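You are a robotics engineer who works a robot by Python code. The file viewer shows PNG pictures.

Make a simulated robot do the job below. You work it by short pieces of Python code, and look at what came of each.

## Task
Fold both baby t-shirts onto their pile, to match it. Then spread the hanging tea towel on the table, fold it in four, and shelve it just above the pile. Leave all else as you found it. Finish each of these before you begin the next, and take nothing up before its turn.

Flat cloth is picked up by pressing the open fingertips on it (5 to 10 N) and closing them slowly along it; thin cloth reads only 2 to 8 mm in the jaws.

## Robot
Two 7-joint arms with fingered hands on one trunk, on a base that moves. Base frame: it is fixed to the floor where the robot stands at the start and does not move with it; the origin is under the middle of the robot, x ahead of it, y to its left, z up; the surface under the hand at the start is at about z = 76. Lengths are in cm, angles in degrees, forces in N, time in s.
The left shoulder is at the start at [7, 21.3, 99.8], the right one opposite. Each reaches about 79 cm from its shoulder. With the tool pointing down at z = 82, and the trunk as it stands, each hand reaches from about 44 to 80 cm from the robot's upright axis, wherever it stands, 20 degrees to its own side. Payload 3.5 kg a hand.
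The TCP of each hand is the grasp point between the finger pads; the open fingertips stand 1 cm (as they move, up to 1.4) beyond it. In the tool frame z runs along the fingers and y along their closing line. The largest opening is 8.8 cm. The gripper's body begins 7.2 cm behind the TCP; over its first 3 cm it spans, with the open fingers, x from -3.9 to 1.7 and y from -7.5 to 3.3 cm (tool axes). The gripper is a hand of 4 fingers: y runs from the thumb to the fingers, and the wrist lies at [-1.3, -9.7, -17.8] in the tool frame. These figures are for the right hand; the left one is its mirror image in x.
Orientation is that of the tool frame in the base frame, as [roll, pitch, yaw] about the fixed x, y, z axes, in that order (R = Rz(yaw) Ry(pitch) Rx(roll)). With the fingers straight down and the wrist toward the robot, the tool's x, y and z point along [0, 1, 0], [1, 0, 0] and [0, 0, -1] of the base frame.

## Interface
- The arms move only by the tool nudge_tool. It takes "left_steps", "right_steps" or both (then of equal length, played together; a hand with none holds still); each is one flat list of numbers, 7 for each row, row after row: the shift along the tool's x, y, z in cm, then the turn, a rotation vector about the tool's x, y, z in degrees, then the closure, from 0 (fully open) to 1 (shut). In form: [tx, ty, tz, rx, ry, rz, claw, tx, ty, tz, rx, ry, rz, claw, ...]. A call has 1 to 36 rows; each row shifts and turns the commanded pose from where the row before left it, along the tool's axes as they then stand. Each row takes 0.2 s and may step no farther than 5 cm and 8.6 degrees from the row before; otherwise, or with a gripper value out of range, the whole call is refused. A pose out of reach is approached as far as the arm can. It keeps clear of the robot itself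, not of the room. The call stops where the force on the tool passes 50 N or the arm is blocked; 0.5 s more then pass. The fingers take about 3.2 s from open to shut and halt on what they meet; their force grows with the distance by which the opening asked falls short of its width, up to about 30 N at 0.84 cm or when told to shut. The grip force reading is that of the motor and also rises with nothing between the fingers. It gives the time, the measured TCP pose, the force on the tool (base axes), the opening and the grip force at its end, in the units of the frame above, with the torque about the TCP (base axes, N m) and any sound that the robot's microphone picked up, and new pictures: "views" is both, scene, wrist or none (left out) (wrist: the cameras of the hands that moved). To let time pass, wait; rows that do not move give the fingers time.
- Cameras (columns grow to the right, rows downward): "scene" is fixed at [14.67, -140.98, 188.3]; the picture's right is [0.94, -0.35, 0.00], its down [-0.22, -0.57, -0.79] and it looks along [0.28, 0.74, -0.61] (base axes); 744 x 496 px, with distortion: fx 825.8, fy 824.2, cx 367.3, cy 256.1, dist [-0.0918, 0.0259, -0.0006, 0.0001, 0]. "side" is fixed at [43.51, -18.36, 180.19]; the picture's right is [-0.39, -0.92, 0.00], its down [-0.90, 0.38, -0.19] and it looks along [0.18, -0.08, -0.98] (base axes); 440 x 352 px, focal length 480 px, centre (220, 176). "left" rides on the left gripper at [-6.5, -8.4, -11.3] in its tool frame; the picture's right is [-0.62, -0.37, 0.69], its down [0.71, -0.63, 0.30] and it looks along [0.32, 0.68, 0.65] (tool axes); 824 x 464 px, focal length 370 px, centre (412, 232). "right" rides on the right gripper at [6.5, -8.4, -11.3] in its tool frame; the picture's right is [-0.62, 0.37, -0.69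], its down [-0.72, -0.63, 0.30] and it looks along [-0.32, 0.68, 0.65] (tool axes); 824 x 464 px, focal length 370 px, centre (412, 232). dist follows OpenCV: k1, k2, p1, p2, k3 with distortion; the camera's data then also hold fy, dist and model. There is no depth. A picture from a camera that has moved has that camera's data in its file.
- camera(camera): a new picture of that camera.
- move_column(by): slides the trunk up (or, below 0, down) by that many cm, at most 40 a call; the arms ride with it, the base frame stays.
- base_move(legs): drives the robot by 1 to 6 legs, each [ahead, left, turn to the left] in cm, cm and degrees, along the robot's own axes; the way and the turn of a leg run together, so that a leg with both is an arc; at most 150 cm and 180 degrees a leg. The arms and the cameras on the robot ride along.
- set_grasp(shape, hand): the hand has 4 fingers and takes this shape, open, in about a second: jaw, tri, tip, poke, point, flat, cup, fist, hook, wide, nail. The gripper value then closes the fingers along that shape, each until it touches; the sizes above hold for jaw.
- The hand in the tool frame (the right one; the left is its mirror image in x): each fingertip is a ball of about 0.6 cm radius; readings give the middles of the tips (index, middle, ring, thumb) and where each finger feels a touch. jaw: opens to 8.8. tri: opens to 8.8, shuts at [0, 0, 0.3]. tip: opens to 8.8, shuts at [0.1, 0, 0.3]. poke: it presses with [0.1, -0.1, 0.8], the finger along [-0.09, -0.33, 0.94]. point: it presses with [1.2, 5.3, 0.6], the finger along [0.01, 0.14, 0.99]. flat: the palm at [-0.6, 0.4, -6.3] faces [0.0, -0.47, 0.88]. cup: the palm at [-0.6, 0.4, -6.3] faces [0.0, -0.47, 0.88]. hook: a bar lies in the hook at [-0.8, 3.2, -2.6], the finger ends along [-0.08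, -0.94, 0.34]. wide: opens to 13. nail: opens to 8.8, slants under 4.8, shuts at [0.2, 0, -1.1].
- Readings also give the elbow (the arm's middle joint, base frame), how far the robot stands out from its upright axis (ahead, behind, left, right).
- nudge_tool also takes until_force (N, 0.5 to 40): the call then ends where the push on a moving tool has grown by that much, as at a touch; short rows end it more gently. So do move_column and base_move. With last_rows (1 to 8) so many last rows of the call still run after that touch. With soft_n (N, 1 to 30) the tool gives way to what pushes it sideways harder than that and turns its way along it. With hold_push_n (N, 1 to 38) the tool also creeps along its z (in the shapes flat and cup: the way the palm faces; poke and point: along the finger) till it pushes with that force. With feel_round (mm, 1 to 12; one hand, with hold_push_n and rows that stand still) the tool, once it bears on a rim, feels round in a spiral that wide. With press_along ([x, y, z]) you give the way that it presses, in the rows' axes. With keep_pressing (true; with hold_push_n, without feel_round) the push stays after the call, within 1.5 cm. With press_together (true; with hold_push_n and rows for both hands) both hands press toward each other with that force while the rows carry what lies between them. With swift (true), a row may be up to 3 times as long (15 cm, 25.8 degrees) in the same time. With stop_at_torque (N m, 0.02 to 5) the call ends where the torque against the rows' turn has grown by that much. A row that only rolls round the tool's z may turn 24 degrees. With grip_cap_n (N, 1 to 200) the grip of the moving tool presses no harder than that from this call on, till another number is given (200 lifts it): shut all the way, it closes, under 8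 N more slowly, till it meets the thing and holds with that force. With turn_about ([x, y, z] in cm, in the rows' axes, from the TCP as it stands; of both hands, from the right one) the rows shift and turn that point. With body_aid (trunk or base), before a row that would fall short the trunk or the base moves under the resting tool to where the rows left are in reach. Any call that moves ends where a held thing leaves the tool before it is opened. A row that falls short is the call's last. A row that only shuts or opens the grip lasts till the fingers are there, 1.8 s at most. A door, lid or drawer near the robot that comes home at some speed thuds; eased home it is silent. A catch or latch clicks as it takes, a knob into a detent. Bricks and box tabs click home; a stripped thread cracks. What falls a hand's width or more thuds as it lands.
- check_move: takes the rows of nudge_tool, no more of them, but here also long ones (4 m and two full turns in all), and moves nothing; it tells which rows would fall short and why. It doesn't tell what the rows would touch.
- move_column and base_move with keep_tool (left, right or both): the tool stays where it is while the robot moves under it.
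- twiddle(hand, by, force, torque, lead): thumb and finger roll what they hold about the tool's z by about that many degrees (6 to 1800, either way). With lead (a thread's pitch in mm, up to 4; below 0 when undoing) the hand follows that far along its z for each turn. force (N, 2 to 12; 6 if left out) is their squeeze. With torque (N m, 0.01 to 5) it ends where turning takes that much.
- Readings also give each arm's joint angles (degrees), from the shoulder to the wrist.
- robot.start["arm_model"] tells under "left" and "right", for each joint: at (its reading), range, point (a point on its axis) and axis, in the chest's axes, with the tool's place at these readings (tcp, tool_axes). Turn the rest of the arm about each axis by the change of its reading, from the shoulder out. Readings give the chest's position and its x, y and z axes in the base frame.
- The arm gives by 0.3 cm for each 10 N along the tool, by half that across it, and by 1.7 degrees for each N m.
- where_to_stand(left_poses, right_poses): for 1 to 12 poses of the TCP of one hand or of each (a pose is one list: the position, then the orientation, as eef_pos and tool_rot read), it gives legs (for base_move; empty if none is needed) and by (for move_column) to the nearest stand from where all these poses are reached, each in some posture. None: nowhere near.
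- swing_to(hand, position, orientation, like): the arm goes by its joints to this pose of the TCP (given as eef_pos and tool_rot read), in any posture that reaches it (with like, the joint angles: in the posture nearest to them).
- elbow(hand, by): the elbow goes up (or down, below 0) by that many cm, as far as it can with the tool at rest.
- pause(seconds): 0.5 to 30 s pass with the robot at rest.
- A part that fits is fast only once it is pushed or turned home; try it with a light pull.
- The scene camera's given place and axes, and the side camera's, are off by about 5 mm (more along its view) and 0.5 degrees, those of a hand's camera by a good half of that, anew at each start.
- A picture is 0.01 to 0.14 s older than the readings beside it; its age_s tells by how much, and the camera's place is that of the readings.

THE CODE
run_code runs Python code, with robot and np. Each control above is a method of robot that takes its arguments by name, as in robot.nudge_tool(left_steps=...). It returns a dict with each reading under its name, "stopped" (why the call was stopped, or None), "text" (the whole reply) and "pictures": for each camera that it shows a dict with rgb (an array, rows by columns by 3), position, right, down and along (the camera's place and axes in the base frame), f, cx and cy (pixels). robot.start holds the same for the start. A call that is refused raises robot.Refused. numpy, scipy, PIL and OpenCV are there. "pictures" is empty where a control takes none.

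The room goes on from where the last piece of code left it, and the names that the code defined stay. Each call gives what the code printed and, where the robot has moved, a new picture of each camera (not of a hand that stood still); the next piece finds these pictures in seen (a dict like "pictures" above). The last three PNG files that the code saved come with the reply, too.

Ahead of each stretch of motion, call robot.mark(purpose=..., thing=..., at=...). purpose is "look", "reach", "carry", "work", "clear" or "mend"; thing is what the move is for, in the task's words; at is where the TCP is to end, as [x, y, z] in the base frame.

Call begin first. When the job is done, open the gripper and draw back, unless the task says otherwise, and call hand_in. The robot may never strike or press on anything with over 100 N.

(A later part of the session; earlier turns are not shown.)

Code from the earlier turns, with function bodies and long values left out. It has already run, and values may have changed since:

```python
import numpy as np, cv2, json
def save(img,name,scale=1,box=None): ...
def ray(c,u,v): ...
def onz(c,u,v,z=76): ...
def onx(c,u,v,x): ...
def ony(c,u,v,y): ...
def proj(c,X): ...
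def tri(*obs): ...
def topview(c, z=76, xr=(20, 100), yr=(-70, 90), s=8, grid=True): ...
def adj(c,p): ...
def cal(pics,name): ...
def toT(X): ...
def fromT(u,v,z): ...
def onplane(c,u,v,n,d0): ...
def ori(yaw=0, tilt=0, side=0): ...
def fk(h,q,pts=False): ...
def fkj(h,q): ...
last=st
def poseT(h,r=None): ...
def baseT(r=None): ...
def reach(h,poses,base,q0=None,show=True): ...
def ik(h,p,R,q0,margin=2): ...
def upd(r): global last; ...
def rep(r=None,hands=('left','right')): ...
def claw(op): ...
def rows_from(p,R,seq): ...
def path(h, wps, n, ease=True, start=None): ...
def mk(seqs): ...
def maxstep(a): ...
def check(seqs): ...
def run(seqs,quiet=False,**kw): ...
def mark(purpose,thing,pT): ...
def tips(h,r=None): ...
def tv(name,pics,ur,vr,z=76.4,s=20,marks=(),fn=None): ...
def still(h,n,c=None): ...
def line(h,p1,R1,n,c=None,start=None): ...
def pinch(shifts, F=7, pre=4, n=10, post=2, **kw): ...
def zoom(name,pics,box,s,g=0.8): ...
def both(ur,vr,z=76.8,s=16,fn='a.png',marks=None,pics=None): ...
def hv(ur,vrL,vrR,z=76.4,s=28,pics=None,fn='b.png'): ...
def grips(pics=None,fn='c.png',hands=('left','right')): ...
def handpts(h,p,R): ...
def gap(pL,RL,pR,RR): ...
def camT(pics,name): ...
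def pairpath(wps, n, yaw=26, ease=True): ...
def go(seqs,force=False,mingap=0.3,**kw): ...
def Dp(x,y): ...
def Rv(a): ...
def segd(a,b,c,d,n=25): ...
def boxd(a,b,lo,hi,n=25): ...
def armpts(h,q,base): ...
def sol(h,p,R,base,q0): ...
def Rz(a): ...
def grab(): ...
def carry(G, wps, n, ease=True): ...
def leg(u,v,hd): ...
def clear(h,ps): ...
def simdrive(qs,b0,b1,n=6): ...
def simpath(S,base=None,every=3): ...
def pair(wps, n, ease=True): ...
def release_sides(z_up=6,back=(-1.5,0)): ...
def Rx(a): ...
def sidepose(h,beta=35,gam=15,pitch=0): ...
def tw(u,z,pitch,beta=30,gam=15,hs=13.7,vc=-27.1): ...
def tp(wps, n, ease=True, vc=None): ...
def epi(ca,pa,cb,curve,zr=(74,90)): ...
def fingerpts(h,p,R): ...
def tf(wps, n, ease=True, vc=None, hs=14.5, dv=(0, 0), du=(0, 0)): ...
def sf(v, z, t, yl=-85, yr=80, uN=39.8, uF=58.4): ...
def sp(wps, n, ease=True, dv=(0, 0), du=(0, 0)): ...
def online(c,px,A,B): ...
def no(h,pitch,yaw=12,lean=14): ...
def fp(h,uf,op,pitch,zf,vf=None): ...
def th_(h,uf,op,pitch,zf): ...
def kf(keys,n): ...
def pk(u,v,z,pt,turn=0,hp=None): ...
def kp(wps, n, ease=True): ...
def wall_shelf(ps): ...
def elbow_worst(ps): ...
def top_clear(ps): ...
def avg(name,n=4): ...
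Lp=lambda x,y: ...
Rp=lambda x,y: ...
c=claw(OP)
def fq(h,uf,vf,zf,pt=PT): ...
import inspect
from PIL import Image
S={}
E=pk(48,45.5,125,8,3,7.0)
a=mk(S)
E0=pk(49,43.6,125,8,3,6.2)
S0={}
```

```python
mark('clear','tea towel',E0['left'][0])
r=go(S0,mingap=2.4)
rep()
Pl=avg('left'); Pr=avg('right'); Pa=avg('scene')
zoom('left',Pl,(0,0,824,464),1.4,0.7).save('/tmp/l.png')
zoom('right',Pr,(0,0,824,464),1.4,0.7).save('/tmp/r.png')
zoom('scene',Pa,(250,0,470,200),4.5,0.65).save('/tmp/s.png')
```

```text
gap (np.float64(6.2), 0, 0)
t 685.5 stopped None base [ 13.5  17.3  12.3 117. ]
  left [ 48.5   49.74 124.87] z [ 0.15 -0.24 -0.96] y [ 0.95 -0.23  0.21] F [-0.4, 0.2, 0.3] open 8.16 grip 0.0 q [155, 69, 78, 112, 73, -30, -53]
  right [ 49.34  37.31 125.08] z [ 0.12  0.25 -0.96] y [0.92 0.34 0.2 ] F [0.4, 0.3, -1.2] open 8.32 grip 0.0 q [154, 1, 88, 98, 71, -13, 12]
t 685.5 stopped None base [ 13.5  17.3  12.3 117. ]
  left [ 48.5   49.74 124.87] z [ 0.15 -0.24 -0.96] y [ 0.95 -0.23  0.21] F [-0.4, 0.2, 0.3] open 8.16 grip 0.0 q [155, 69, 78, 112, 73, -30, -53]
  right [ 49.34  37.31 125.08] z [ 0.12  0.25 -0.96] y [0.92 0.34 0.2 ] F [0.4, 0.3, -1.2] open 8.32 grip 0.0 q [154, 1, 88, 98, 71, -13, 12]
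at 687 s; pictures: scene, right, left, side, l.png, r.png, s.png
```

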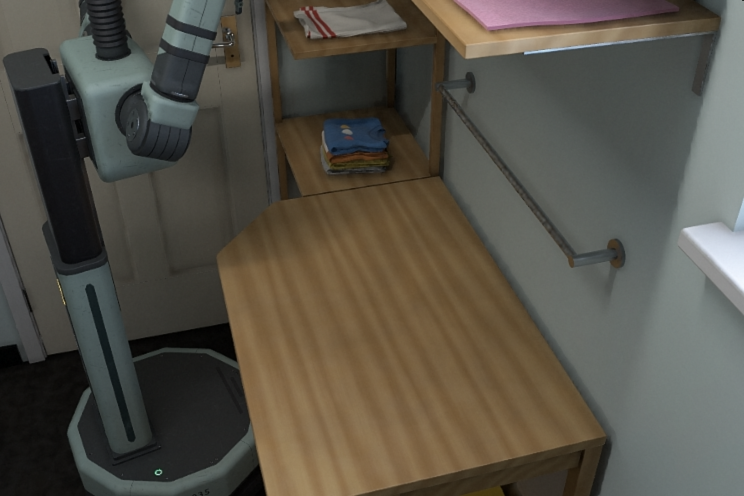

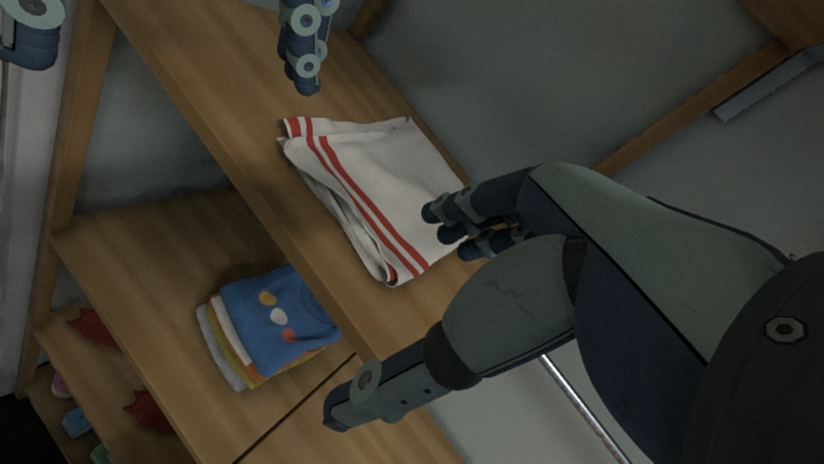

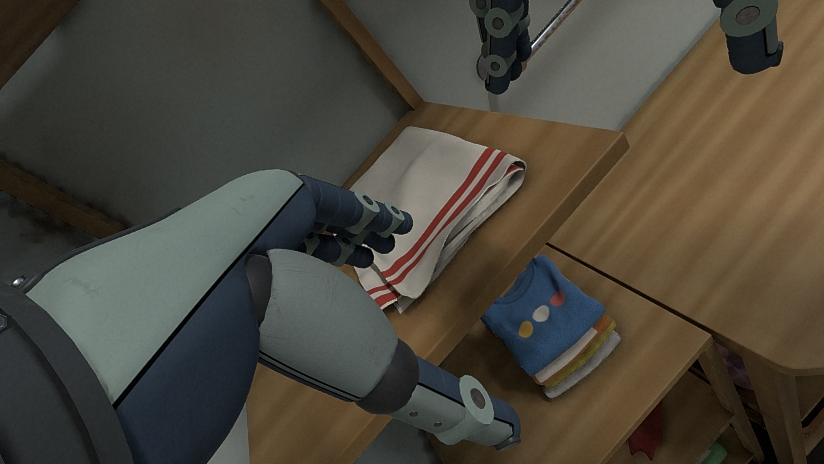

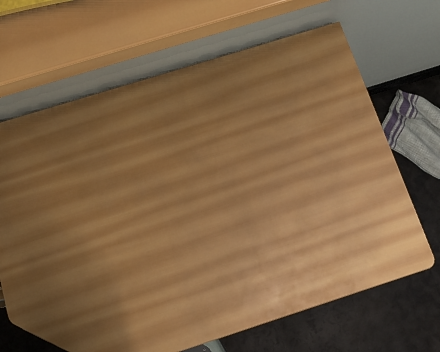

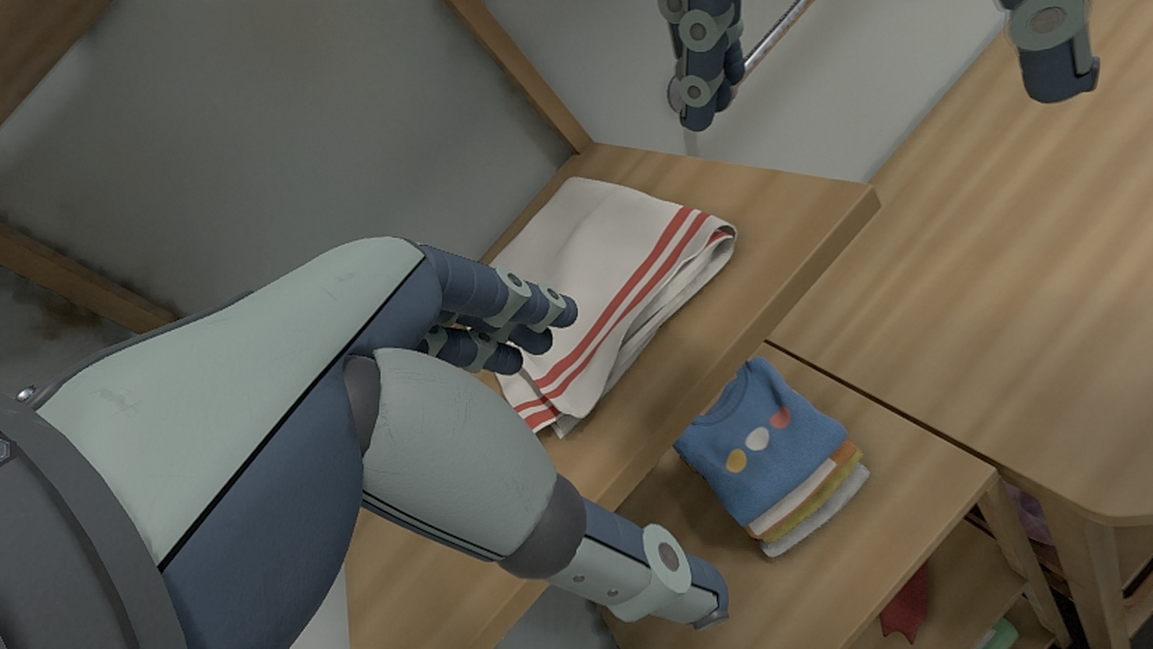

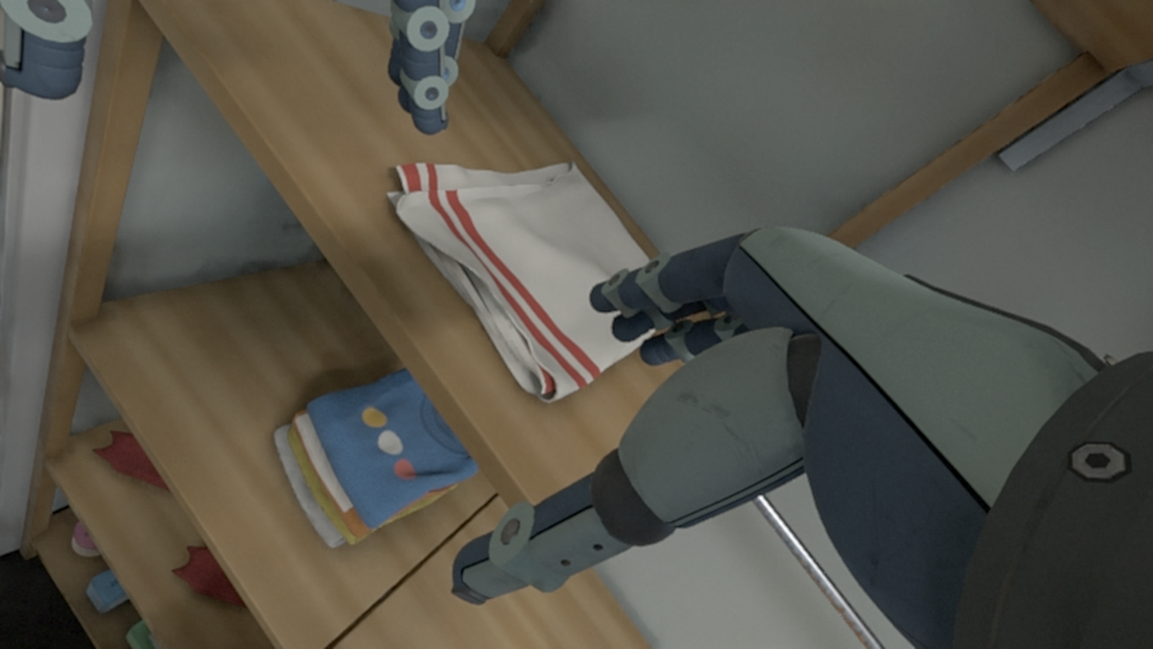

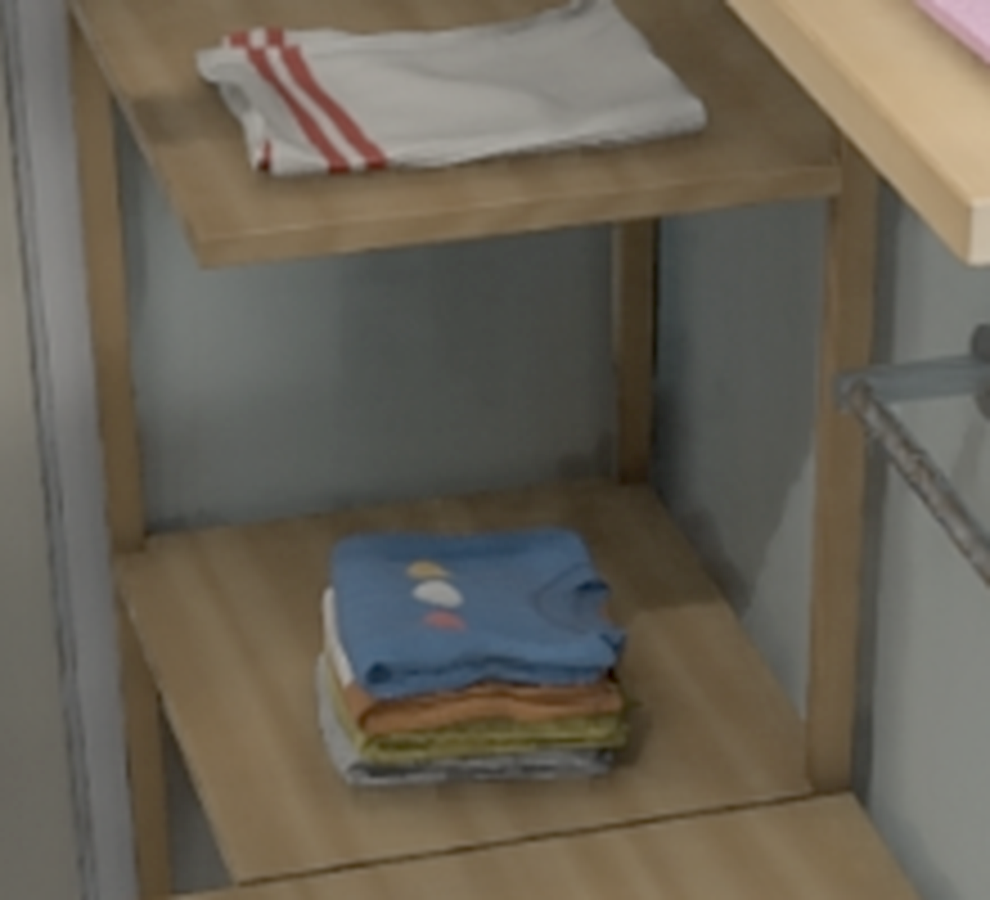

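```python
lg=leg(2,14,12.3); print(lg)
mark('clear','tea towel',poseT('left')[0]+np.array([-11.5,-3.3,0]))
r=upd(robot.base_move(legs=[lg]))
rep()
Pa=avg('scene')
s0=robot.start['pictures']['scene']['rgb']
Image.fromarray(np.vstack([s0,Pa['scene']['rgb']])).resize((1116,1488),Image.LANCZOS).save('/tmp/cmp.png')
Pl=avg('left'); Pr=avg('right')
zoom('right',Pr,(100,0,560,420),2.2,0.7).save('/tmp/r.png')
print(r['text'][-400:])
```

```text
[-11.97820944055123, -0.7858713624114301, 0.030000000000001137]
t 689.0 stopped None base [  1.9  13.8  12.2 117. ]
  left [ 37.3   46.51 124.83] z [ 0.15 -0.24 -0.96] y [ 0.95 -0.23  0.2 ] F [0.1, -0.2, 0.2] open 8.15 grip 0.2 q [155, 69, 78, 112, 73, -30, -53]
  right [ 38.23  34.06 125.05] z [ 0.12  0.25 -0.96] y [0.92 0.34 0.2 ] F [0.4, 0.0, -1.3] open 8.24 grip 0.0 q [154, 1, 88, 98, 71, -13, 12]
32, 5.01, 0.02], [0.04, -5.04, 0.07]]
right_joint angles: [153.5, 1.2, 88.2, 97.8, 71.4, -12.7, 11.9]
right_elbow: [25.82, -2.7, 143.4]
trunk travel left (down, up): [-73.3, 10.7]
robot x, y, heading: [3.21, 13.61, 6.9]
stands out: [48.0, 26.0, 55.0, 27.0]
chest position: [3.57, 13.92, 116.97]
chest axes: [[0.9926, 0.1211, -0.002], [-0.1211, 0.9926, -0.0016], [0.0018, 0.0019, 1.0]]
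stops so far: 1
at 691 s; pictures: scene, right, left, side, cmp.png, r.png
```

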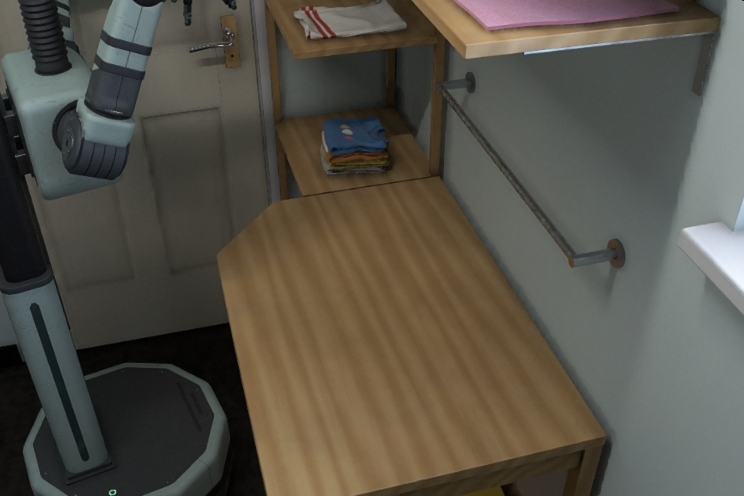

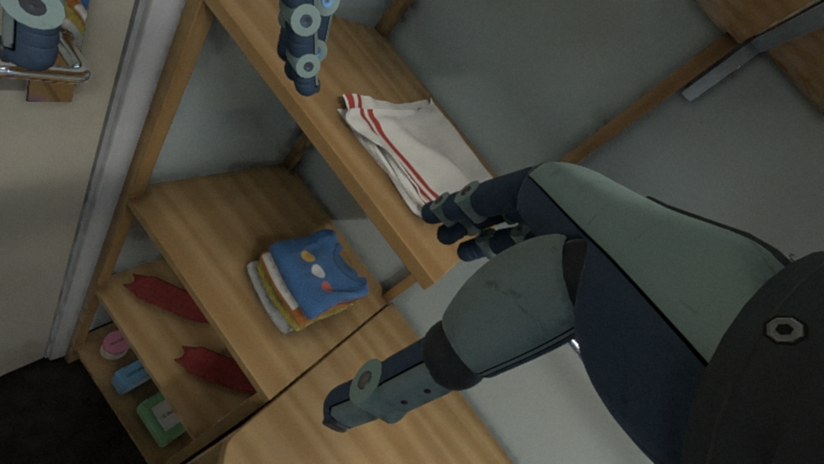

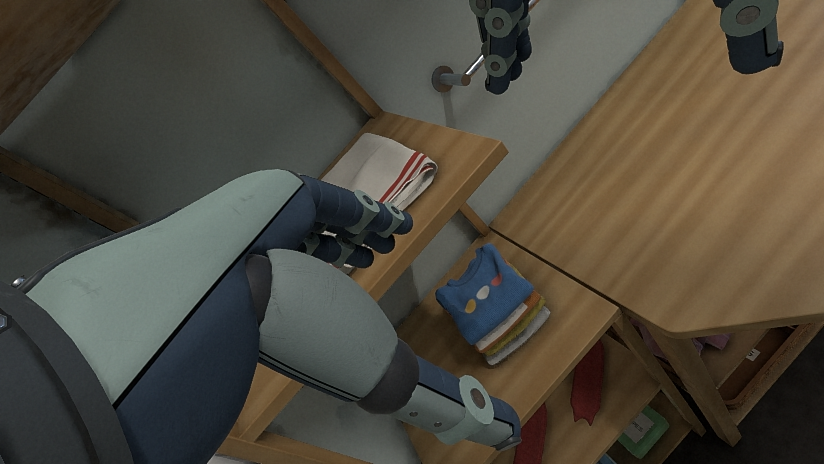

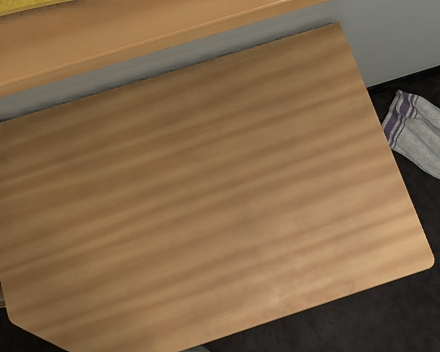

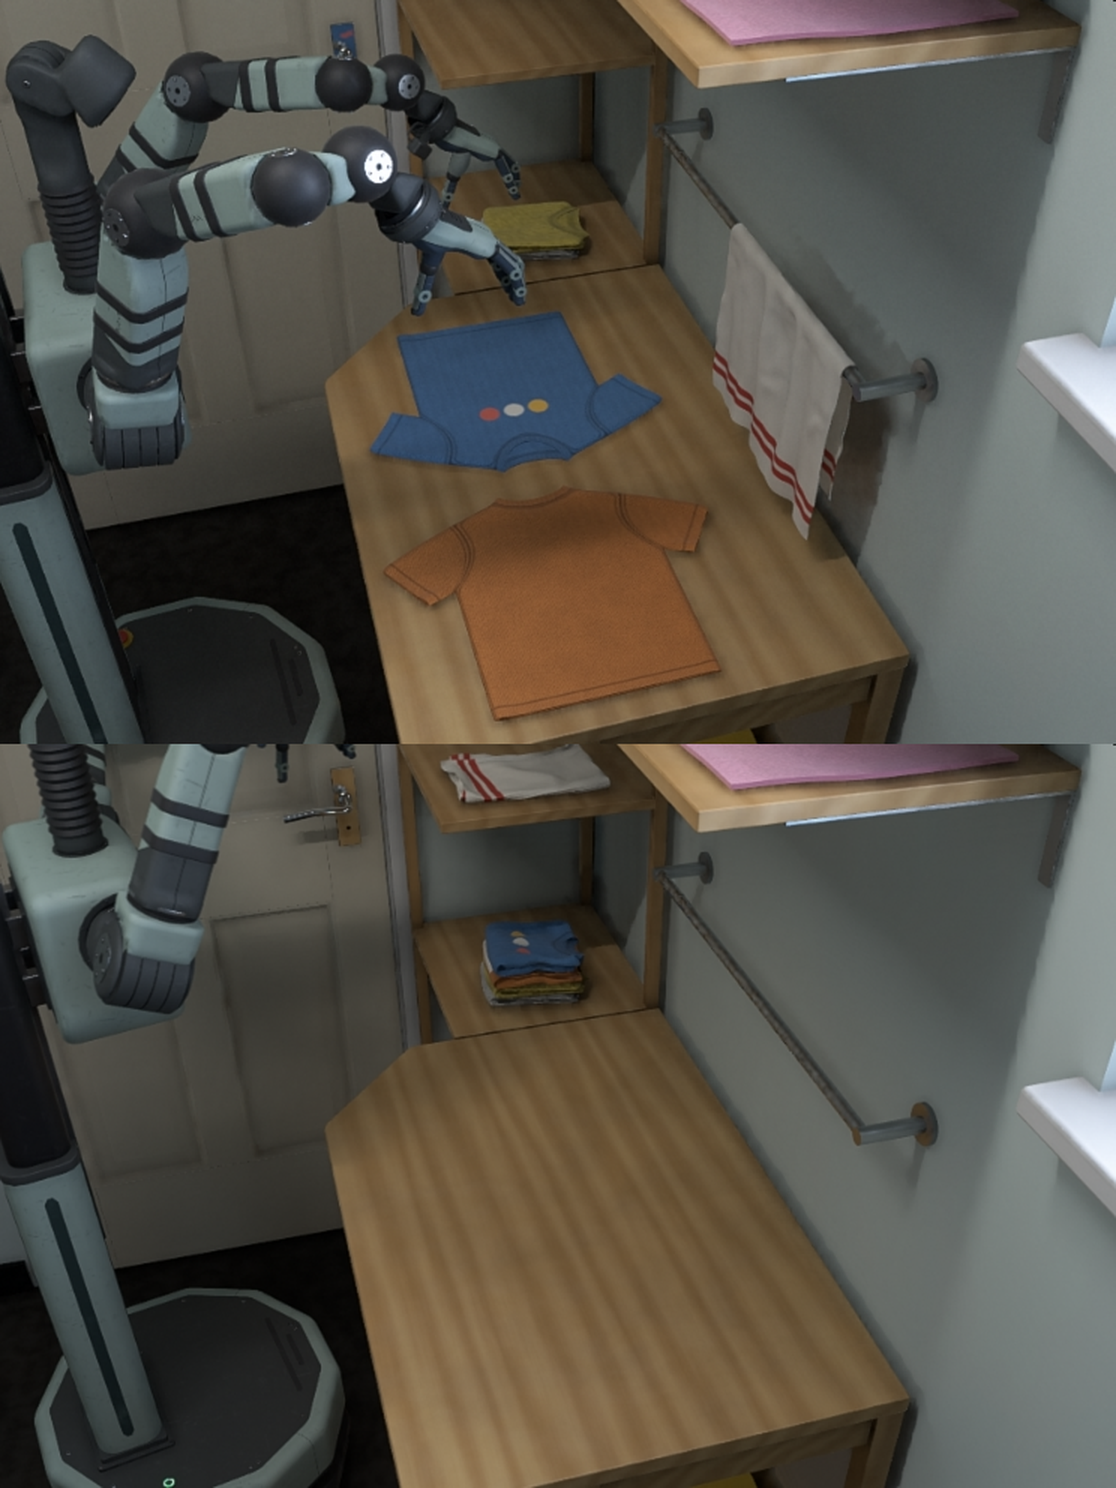

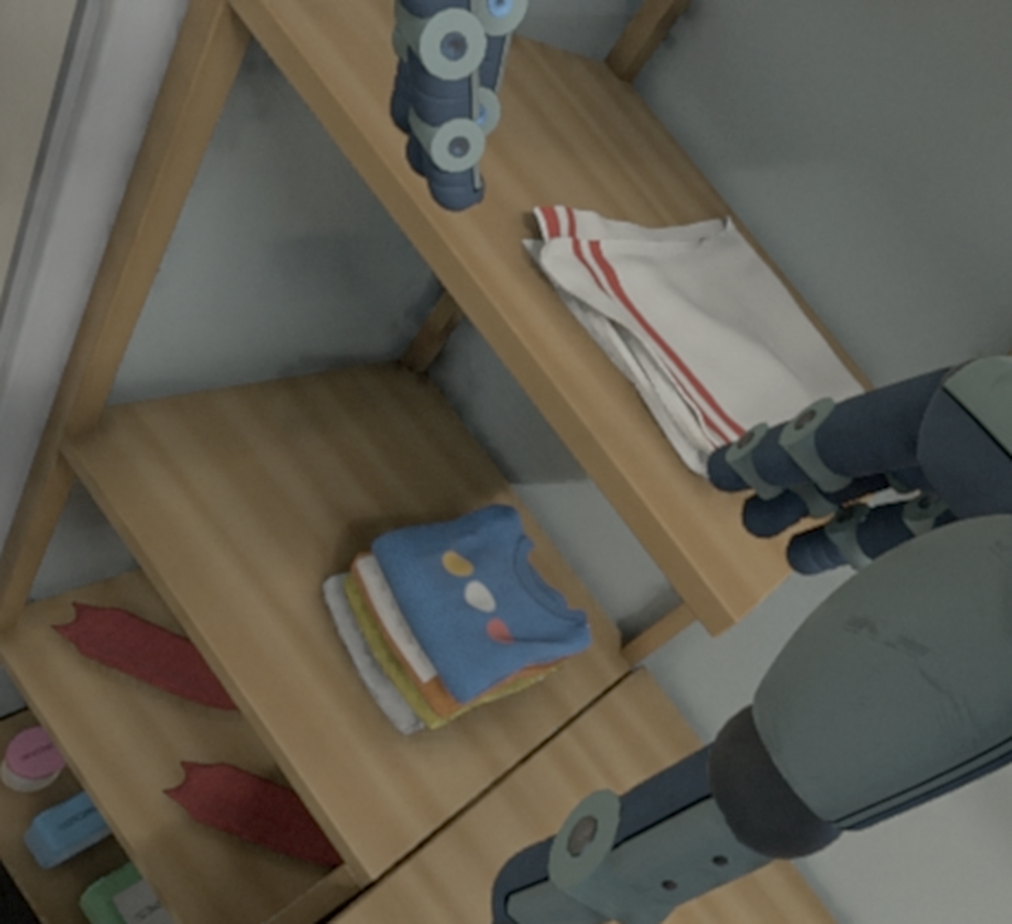

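Request:
hand_in()

```text
Handed in.
```

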